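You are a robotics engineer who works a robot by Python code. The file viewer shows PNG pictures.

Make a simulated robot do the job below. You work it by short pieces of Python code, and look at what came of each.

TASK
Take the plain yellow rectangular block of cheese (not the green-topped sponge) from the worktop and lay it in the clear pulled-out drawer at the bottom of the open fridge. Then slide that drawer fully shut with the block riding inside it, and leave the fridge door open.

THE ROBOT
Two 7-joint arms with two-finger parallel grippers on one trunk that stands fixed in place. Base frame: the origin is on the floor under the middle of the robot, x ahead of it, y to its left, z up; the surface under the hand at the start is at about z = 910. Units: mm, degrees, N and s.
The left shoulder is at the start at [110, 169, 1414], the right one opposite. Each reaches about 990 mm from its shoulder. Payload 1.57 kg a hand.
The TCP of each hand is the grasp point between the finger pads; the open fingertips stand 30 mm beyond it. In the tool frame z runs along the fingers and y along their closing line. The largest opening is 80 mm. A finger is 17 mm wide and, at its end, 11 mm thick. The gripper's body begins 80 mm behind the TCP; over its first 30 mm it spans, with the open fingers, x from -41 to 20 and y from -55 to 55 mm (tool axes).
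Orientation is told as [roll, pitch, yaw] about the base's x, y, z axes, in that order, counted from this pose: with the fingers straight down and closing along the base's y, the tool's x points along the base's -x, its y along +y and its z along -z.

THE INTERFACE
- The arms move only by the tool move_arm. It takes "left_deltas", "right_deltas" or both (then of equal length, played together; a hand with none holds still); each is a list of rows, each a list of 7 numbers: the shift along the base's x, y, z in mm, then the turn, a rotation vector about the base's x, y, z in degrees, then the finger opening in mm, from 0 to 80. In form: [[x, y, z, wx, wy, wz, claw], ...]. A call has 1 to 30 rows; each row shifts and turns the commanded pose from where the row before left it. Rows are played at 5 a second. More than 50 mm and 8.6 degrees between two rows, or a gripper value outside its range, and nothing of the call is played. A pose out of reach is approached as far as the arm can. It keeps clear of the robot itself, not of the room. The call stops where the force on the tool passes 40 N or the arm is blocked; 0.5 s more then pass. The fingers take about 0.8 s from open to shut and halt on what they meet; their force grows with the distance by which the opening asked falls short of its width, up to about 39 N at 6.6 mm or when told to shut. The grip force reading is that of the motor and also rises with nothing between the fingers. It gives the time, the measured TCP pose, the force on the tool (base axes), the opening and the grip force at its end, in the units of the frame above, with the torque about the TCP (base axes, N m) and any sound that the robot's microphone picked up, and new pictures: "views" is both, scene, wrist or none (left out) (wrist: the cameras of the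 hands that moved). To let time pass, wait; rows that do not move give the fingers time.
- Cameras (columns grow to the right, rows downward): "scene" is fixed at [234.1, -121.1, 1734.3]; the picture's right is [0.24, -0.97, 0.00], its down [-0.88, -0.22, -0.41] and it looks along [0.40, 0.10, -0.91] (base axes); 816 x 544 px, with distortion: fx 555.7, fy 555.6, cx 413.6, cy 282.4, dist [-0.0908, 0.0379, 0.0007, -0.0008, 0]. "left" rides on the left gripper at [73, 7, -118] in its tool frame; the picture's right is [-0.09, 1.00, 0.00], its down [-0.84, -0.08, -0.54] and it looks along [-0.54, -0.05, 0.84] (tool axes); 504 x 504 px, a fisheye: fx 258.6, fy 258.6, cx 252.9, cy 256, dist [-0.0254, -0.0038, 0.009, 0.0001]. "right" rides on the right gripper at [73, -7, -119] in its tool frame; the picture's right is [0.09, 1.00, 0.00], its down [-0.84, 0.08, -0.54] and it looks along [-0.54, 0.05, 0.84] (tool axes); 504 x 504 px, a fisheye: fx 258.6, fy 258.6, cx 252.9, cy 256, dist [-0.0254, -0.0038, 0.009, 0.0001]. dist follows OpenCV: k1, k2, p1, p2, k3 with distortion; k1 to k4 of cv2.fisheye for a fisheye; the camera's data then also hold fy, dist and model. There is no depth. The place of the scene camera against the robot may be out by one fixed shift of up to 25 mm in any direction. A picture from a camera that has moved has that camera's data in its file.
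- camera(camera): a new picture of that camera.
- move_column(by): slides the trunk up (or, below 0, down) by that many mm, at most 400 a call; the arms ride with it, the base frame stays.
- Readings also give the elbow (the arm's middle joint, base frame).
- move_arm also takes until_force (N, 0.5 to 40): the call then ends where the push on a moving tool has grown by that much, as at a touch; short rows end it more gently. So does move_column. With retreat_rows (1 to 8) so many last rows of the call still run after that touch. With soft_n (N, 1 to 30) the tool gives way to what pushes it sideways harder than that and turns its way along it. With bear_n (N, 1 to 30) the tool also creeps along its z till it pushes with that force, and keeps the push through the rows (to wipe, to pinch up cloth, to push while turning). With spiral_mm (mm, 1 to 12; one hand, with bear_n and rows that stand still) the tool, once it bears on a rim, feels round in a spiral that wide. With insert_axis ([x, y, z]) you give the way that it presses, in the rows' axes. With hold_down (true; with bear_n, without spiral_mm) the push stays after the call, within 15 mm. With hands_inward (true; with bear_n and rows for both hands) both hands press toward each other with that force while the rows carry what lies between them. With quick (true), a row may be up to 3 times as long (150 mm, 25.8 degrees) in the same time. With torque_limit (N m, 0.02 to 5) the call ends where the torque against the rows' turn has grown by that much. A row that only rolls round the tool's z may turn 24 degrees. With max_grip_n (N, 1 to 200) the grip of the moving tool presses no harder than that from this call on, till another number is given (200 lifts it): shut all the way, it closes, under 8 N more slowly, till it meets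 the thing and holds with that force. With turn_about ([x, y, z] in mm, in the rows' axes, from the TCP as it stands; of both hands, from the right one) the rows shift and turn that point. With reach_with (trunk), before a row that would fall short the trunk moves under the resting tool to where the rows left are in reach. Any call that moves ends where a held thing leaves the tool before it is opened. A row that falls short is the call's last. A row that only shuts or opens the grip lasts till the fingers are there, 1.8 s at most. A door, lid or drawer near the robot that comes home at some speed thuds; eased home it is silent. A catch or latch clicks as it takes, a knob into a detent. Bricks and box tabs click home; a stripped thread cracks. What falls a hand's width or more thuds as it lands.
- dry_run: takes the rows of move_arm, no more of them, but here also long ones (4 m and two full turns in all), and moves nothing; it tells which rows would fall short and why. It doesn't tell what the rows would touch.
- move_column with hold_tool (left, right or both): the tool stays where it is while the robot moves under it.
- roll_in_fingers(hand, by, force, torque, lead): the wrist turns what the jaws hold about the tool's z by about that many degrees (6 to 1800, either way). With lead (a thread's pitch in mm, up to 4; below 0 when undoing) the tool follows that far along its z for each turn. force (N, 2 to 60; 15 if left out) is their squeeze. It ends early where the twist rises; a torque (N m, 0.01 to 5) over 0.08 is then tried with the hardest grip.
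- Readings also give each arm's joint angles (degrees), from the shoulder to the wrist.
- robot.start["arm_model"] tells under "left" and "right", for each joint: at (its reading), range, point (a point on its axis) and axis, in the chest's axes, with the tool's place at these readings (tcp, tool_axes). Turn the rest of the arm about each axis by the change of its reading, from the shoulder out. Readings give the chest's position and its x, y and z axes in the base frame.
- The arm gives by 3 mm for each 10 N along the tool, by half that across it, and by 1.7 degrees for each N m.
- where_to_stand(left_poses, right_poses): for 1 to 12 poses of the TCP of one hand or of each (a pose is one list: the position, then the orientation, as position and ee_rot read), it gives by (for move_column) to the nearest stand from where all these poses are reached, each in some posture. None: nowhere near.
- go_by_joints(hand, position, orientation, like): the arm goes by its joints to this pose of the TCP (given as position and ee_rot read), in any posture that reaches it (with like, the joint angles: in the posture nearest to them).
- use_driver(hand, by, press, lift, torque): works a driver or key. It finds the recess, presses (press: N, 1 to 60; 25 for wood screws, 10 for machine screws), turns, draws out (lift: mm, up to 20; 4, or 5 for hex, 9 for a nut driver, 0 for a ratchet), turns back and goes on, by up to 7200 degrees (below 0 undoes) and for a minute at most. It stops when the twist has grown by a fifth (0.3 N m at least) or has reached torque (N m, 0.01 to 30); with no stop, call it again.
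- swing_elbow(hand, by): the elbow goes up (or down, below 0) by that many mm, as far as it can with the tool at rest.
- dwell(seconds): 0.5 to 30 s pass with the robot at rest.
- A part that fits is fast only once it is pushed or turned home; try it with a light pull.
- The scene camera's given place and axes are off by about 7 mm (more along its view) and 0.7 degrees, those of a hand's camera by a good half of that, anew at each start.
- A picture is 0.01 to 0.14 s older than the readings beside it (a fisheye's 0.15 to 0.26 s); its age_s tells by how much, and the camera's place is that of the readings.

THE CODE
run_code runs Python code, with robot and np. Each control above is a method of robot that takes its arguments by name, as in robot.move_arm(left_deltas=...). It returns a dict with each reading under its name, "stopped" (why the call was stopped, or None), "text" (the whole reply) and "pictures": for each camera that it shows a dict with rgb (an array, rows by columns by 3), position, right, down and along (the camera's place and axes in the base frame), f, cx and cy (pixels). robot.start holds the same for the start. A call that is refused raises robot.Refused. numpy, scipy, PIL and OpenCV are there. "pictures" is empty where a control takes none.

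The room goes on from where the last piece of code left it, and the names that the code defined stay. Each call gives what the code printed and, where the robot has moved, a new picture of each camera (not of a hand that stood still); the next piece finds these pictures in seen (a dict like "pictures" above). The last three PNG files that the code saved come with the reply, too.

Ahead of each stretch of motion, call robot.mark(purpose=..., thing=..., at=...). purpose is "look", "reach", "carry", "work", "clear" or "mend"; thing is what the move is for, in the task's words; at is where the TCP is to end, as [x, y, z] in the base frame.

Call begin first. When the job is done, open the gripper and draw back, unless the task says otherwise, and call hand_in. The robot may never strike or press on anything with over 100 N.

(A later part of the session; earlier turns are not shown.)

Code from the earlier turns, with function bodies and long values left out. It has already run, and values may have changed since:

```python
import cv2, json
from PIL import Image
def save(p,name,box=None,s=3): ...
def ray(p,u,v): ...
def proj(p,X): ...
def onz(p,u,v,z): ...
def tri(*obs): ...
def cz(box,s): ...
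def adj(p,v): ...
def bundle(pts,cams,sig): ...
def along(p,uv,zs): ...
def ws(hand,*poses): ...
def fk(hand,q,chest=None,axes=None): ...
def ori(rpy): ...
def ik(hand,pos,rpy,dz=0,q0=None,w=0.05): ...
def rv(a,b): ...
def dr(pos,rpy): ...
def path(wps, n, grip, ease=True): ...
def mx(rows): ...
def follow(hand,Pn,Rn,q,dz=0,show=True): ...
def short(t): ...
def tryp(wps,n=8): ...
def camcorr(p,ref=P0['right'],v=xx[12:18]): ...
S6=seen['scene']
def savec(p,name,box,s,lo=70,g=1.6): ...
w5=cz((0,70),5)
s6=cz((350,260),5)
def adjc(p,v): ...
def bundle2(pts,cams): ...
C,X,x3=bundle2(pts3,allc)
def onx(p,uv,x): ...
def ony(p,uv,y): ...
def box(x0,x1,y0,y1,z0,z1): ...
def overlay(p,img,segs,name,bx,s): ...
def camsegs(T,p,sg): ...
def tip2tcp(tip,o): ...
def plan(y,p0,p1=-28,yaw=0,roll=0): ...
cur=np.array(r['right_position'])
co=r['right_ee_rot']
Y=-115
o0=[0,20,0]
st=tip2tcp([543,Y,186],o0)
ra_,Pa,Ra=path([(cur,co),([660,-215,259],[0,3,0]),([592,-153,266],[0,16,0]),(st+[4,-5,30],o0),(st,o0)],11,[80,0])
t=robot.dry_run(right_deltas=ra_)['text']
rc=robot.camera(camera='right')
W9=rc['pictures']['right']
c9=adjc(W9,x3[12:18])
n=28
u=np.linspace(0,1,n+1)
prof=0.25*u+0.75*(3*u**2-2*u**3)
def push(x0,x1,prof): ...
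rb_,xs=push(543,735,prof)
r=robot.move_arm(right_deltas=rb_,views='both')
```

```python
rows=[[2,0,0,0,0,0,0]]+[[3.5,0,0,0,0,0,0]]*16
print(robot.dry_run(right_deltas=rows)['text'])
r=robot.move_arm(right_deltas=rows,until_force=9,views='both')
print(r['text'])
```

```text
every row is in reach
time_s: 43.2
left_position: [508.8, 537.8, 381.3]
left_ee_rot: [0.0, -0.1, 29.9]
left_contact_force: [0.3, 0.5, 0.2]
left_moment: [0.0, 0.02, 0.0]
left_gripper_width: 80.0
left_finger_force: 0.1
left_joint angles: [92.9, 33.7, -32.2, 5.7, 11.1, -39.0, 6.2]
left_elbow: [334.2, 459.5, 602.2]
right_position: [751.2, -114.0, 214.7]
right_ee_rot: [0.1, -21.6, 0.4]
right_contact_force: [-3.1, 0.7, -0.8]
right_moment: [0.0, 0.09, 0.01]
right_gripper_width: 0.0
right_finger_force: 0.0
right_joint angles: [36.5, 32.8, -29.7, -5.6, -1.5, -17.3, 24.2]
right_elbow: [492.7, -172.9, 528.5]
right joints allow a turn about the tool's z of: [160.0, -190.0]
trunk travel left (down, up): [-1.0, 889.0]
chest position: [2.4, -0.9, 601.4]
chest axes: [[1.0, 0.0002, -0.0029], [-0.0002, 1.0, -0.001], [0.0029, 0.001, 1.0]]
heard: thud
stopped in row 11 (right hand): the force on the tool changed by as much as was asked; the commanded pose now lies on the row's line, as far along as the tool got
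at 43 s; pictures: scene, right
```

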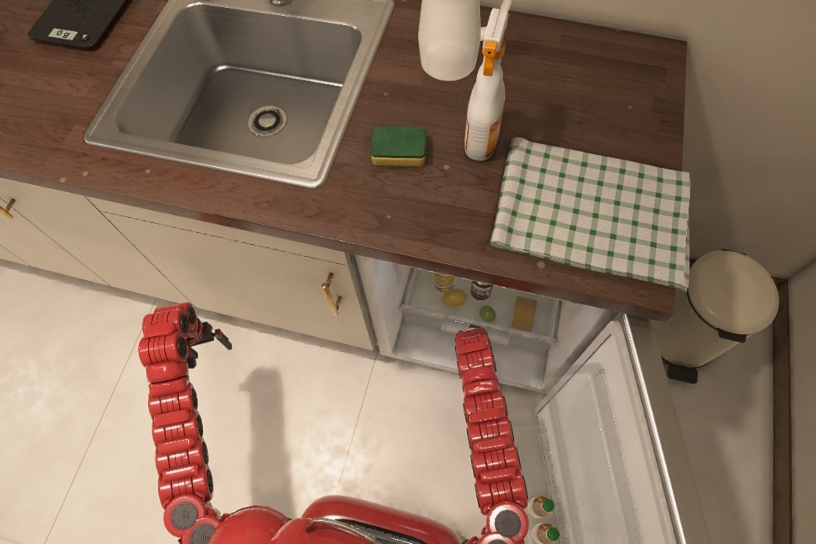

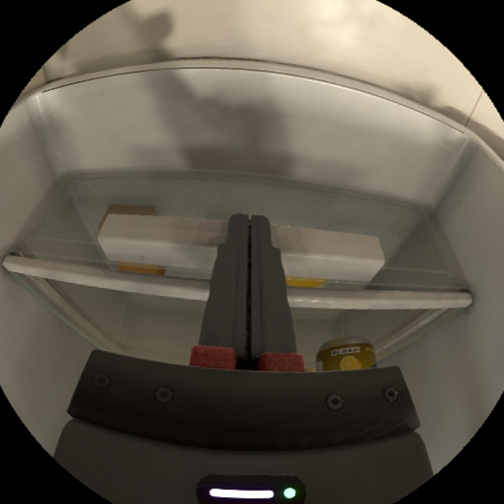

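```python
W10=seen['right'];S10=seen['scene'];c10=adjc(W10,x3[12:18])
print('shelf R end',tri((c10,5,262),(C['w5'],*w5(165,560))),'shelf L end',tri((c10,471,299),(C['s'],*s6(258,230))))
print('handle outer top',onz(c10,99,239,205).round(1),onz(c10,385,262,205).round(1))
savec(W10,'a.png',(0,150,504,380),3,40,1.7)
savec(S10,'b.png',(380,255,580,400),6,50,1.6)
cur=np.array(r['right_position']);co=r['right_ee_rot']
for B,BO in(([610,-50,275],[0,8,5]),([590,0,280],[0,8,8]),([570,40,280],[0,8,12]),([545,110,285],[0,8,15])):
    rc_,Pc,Rc=path([(cur,co),([715,-108,220],[0,-14,0]),(B,BO)],9,[0,80])
    for i,row in enumerate(rc_): row[6]=[0,30,60][i] if i<3 else 80
    print(B,mx(rc_),short(robot.dry_run(right_deltas=rc_)['text']))
```

```text
shelf R end (array([ 805.6, -361. ,  212.1]), [0.3, 0.3]) shelf L end (array([796.8,  99.7, 218. ]), [3.1, 3.1])
handle outer top [ 765.  -216.4  205. ] [764.1 -26.3 205. ]
[610, -50, 275] (np.float64(23.9), np.float64(4.1)) OK
[590, 0, 280] (np.float64(31.2), np.float64(4.1)) OK
[570, 40, 280] (np.float64(37.8), np.float64(4.5))  row 7 (row 7: joint 3, 6 at its end (1 is at the shoulder); short by 13.0 mm and 1.0 degrees; another posture of the arm reaches the last pos
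[545, 110, 285] (np.float64(49.2), np.float64(4.6))  row 4, 5 (row 4: joint 2, 3 at its end (1 is at the shoulder); short by 29.0 mm and 3.0 degrees; another posture of the arm reaches the last
at 43 s; pictures: scene, a.png, b.png
```

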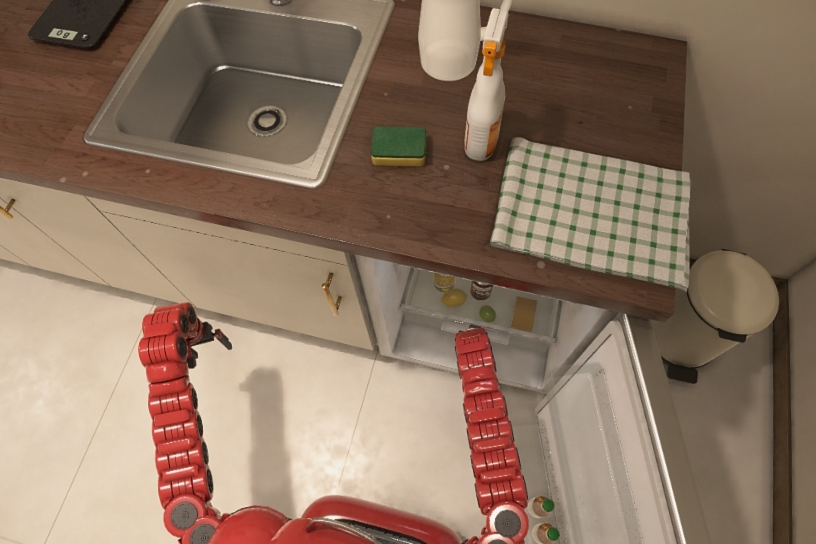

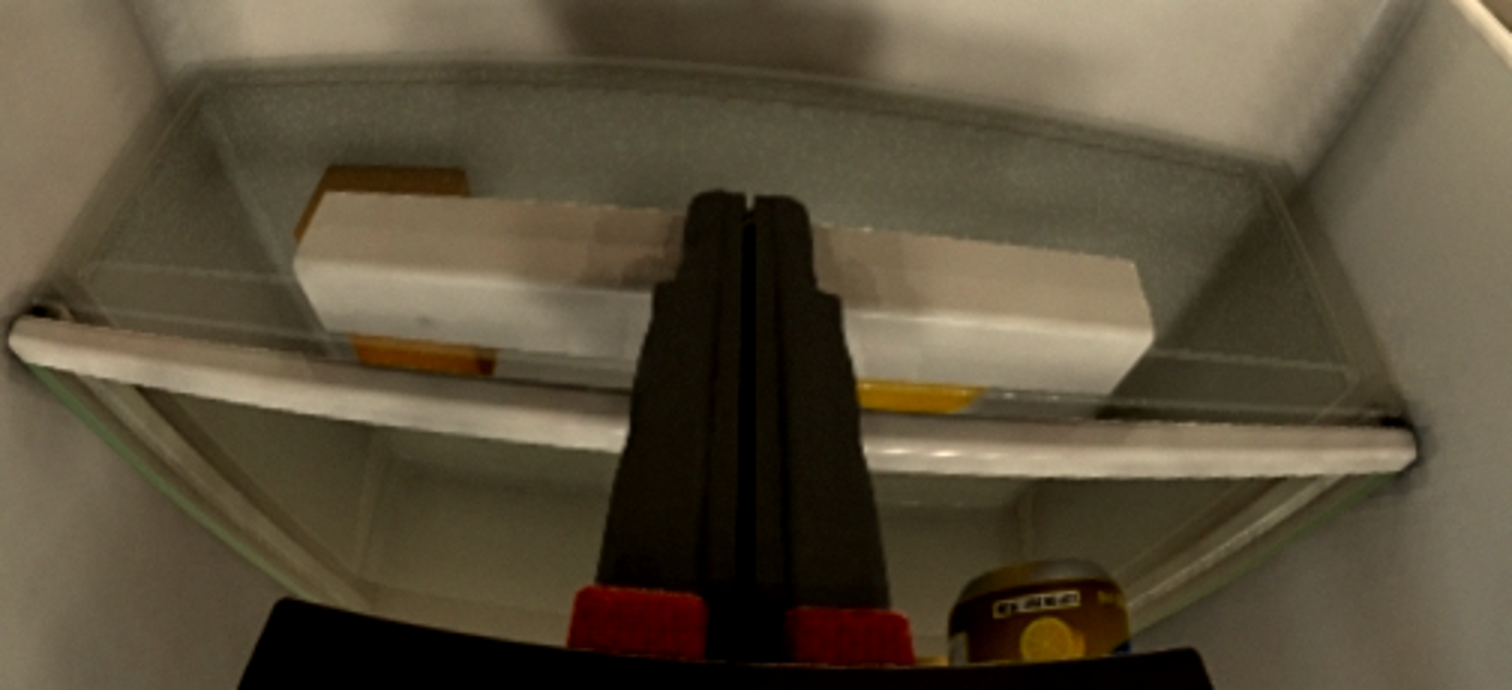

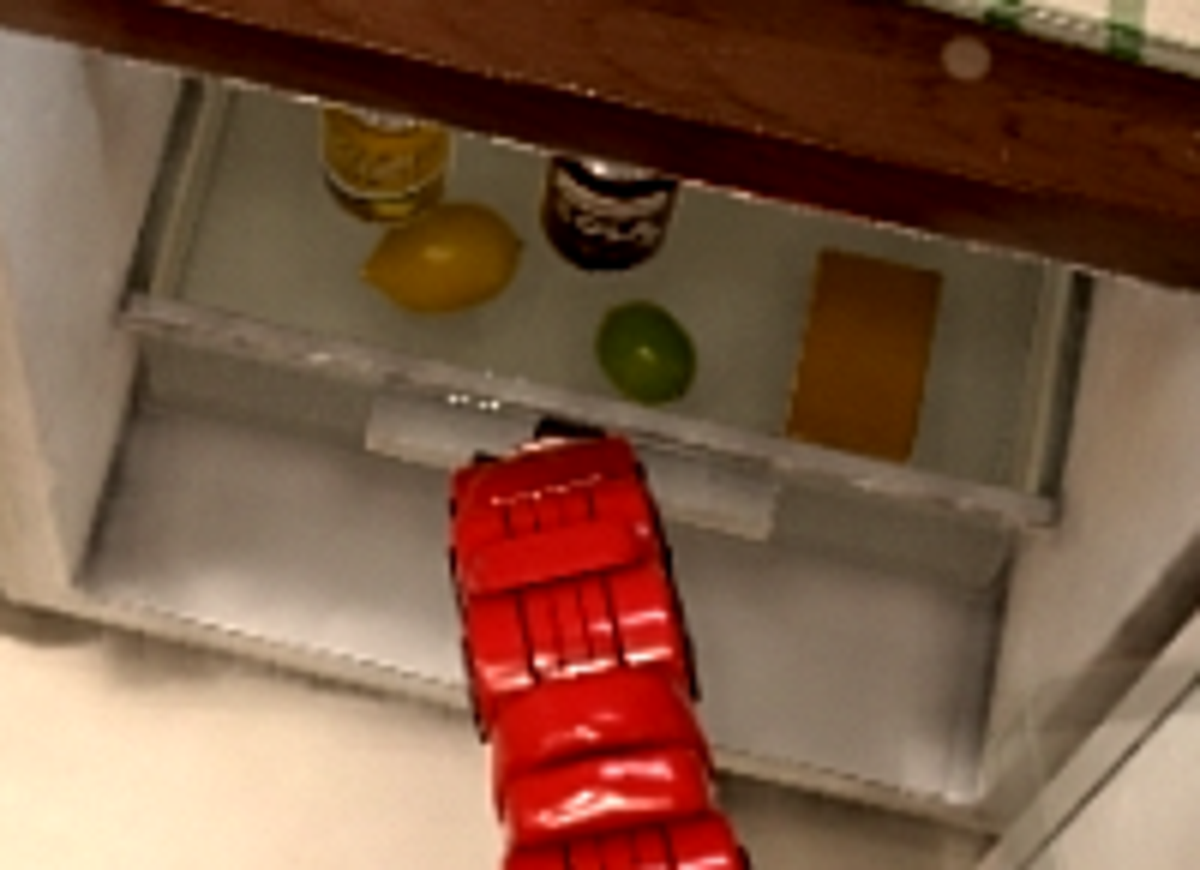

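```python
sb2=cz((380,255),6);wa=cz((0,150),3)
print('lemon',onz(C['s'],*s6(447,487),110).round(1),onz(C['s'],*sb2(445,257),110).round(1))
print('lime',onz(C['s'],*s6(622,573),107).round(1),onz(C['s'],*sb2(646,352),107).round(1))
print('handle R',onz(C['s'],*s6(728,748),199).round(1),onz(C['s'],*sb2(770,522),199).round(1))
for z in(199,205):
    print(z,'outer',onz(c10,*wa(295,262),z).round(1),onz(c10,*wa(1153,337),z).round(1),'inner',onz(c10,*wa(332,357),z).round(1),onz(c10,*wa(1100,410),z).round(1))
print('trim front',[onz(c10,*wa(*uv),z).round(1) for uv in[(300,365),(1100,427)] for z in(210,218)])
```

```text
lemon [705.9 -39.7 110. ] [906.3 -40.9 110. ]
lime [ 679.7 -153.   107. ] [ 880.  -153.9  107. ]
handle R [ 571.4 -227.3  199. ] [ 771.5 -226.1  199. ]
199 outer [ 770.8 -222.5  199. ] [772.2 -20.8 199. ] inner [ 812.4 -228.4  199. ] [807.3 -18.2 199. ]
205 outer [ 763.  -216.3  205. ] [764.2 -27.1 205. ] inner [ 801.9 -221.9  205. ] [797.1 -24.7 205. ]
trim front [array([ 799.3, -229. ,  210. ]), array([ 784.8, -219.2,  218. ]), array([797.1, -25.8, 210. ]), array([782.8, -34.8, 218. ])]
at 43 s; pictures: none, as the robot has not moved
```

```python
B,BO=[590,0,280],[0,8,8]
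rc_,Pc,Rc=path([(cur,co),([715,-108,220],[0,-14,0]),(B,BO)],9,[0,80])
for i,row in enumerate(rc_): row[6]=[0,30,60][i] if i<3 else 80
robot.mark(purpose='clear',thing='drawer',at=B)
r=robot.move_arm(right_deltas=rc_,views='both')
print(r['text'])
```

```text
time_s: 45.6
left_position: [508.6, 537.5, 381.3]
left_ee_rot: [0.0, -0.1, 29.9]
left_contact_force: [-0.3, -0.3, -0.3]
left_moment: [0.02, -0.01, 0.01]
left_gripper_width: 80.0
left_finger_force: 0.0
left_joint angles: [92.7, 33.7, -32.1, 5.9, 11.2, -39.3, 6.2]
left_elbow: [330.9, 459.5, 601.6]
right_position: [592.1, -1.6, 278.9]
right_ee_rot: [-0.1, 7.4, 7.7]
right_contact_force: [-0.3, -0.5, -0.1]
right_moment: [0.0, 0.02, -0.02]
right_gripper_width: 79.8
right_finger_force: 0.1
right_joint angles: [34.9, 33.0, -35.2, 0.7, 12.1, -34.2, 29.0]
right_elbow: [469.4, -111.8, 560.5]
right joints allow a turn about the tool's z of: [140.0, -200.0]
trunk travel left (down, up): [-1.0, 889.0]
chest position: [1.0, 0.1, 597.6]
chest axes: [[1.0, -0.0001, -0.0028], [0.0001, 1.0, -0.0013], [0.0028, 0.0013, 1.0]]
at 46 s; pictures: scene, right
```

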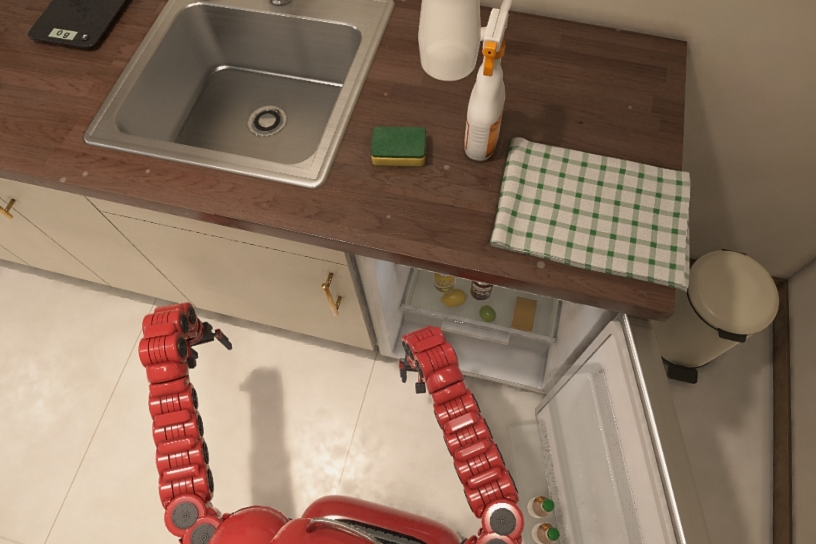

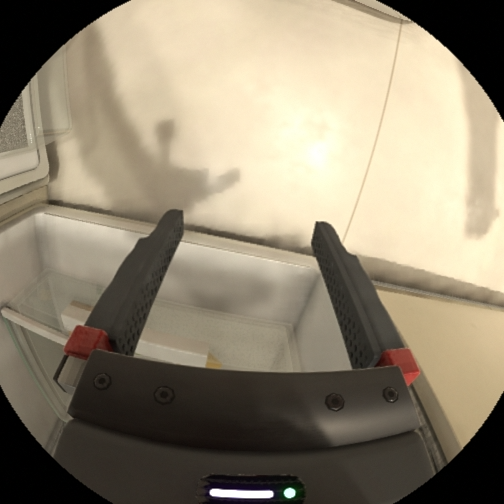

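```python
S11=seen['scene']
savec(S11,'a.png',(380,255,580,400),6,50,1.6)
d=np.abs(cv2.GaussianBlur(S11['rgb'],(3,3),0).astype(int)-cv2.GaussianBlur(S6['rgb'],(3,3),0).astype(int)).max(2)
Image.fromarray(np.clip(d*5,0,255).astype(np.uint8)).save('b.png')
def shift(a,b,bx):
    g=lambda p:cv2.resize(cv2.cvtColor(p['rgb'][bx[1]:bx[3],bx[0]:bx[2]],cv2.COLOR_RGB2GRAY).astype(np.float32),None,fx=8,fy=8,interpolation=cv2.INTER_CUBIC)
    m=cv2.matchTemplate(g(b),g(a)[24:-24,24:-24],cv2.TM_CCOEFF_NORMED);return (np.array(cv2.minMaxLoc(m)[3])-24)/8
print('cheese shift px',shift(S10,S11,(506,292,542,336)),'lime',shift(S10,S11,(474,301,501,325)),'door',shift(S6,S11,(600,310,680,440)))
```

```text
cheese shift px [0. 0.] lime [0. 0.] door [0. 0.]
at 46 s; pictures: a.png, b.png
```

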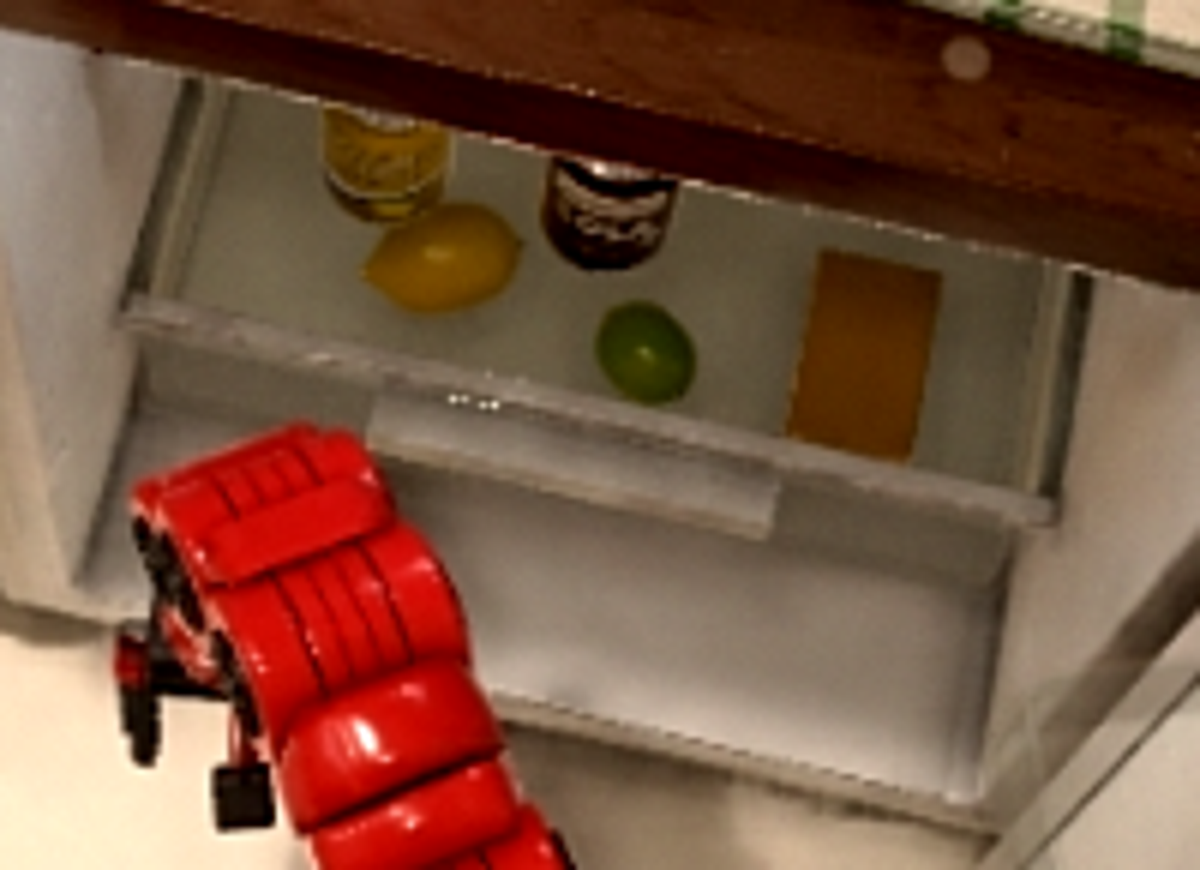

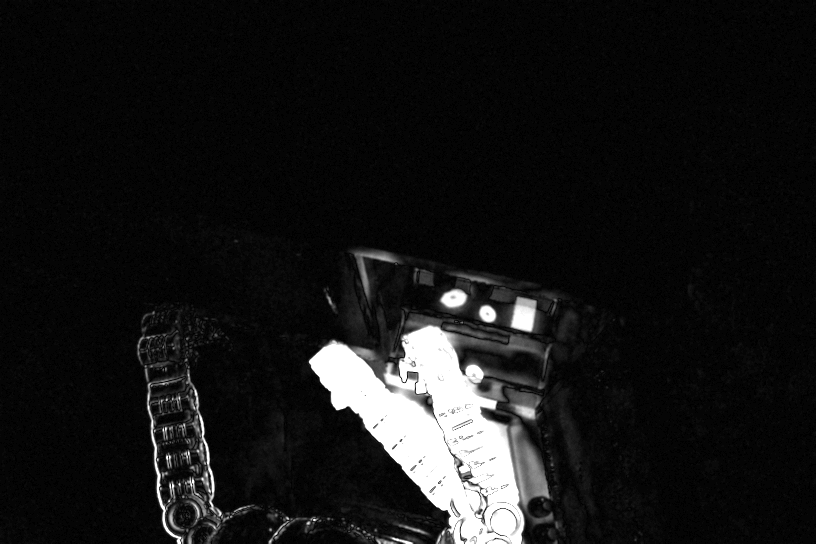

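Request:
hand_in()

```text
Handed in.
```

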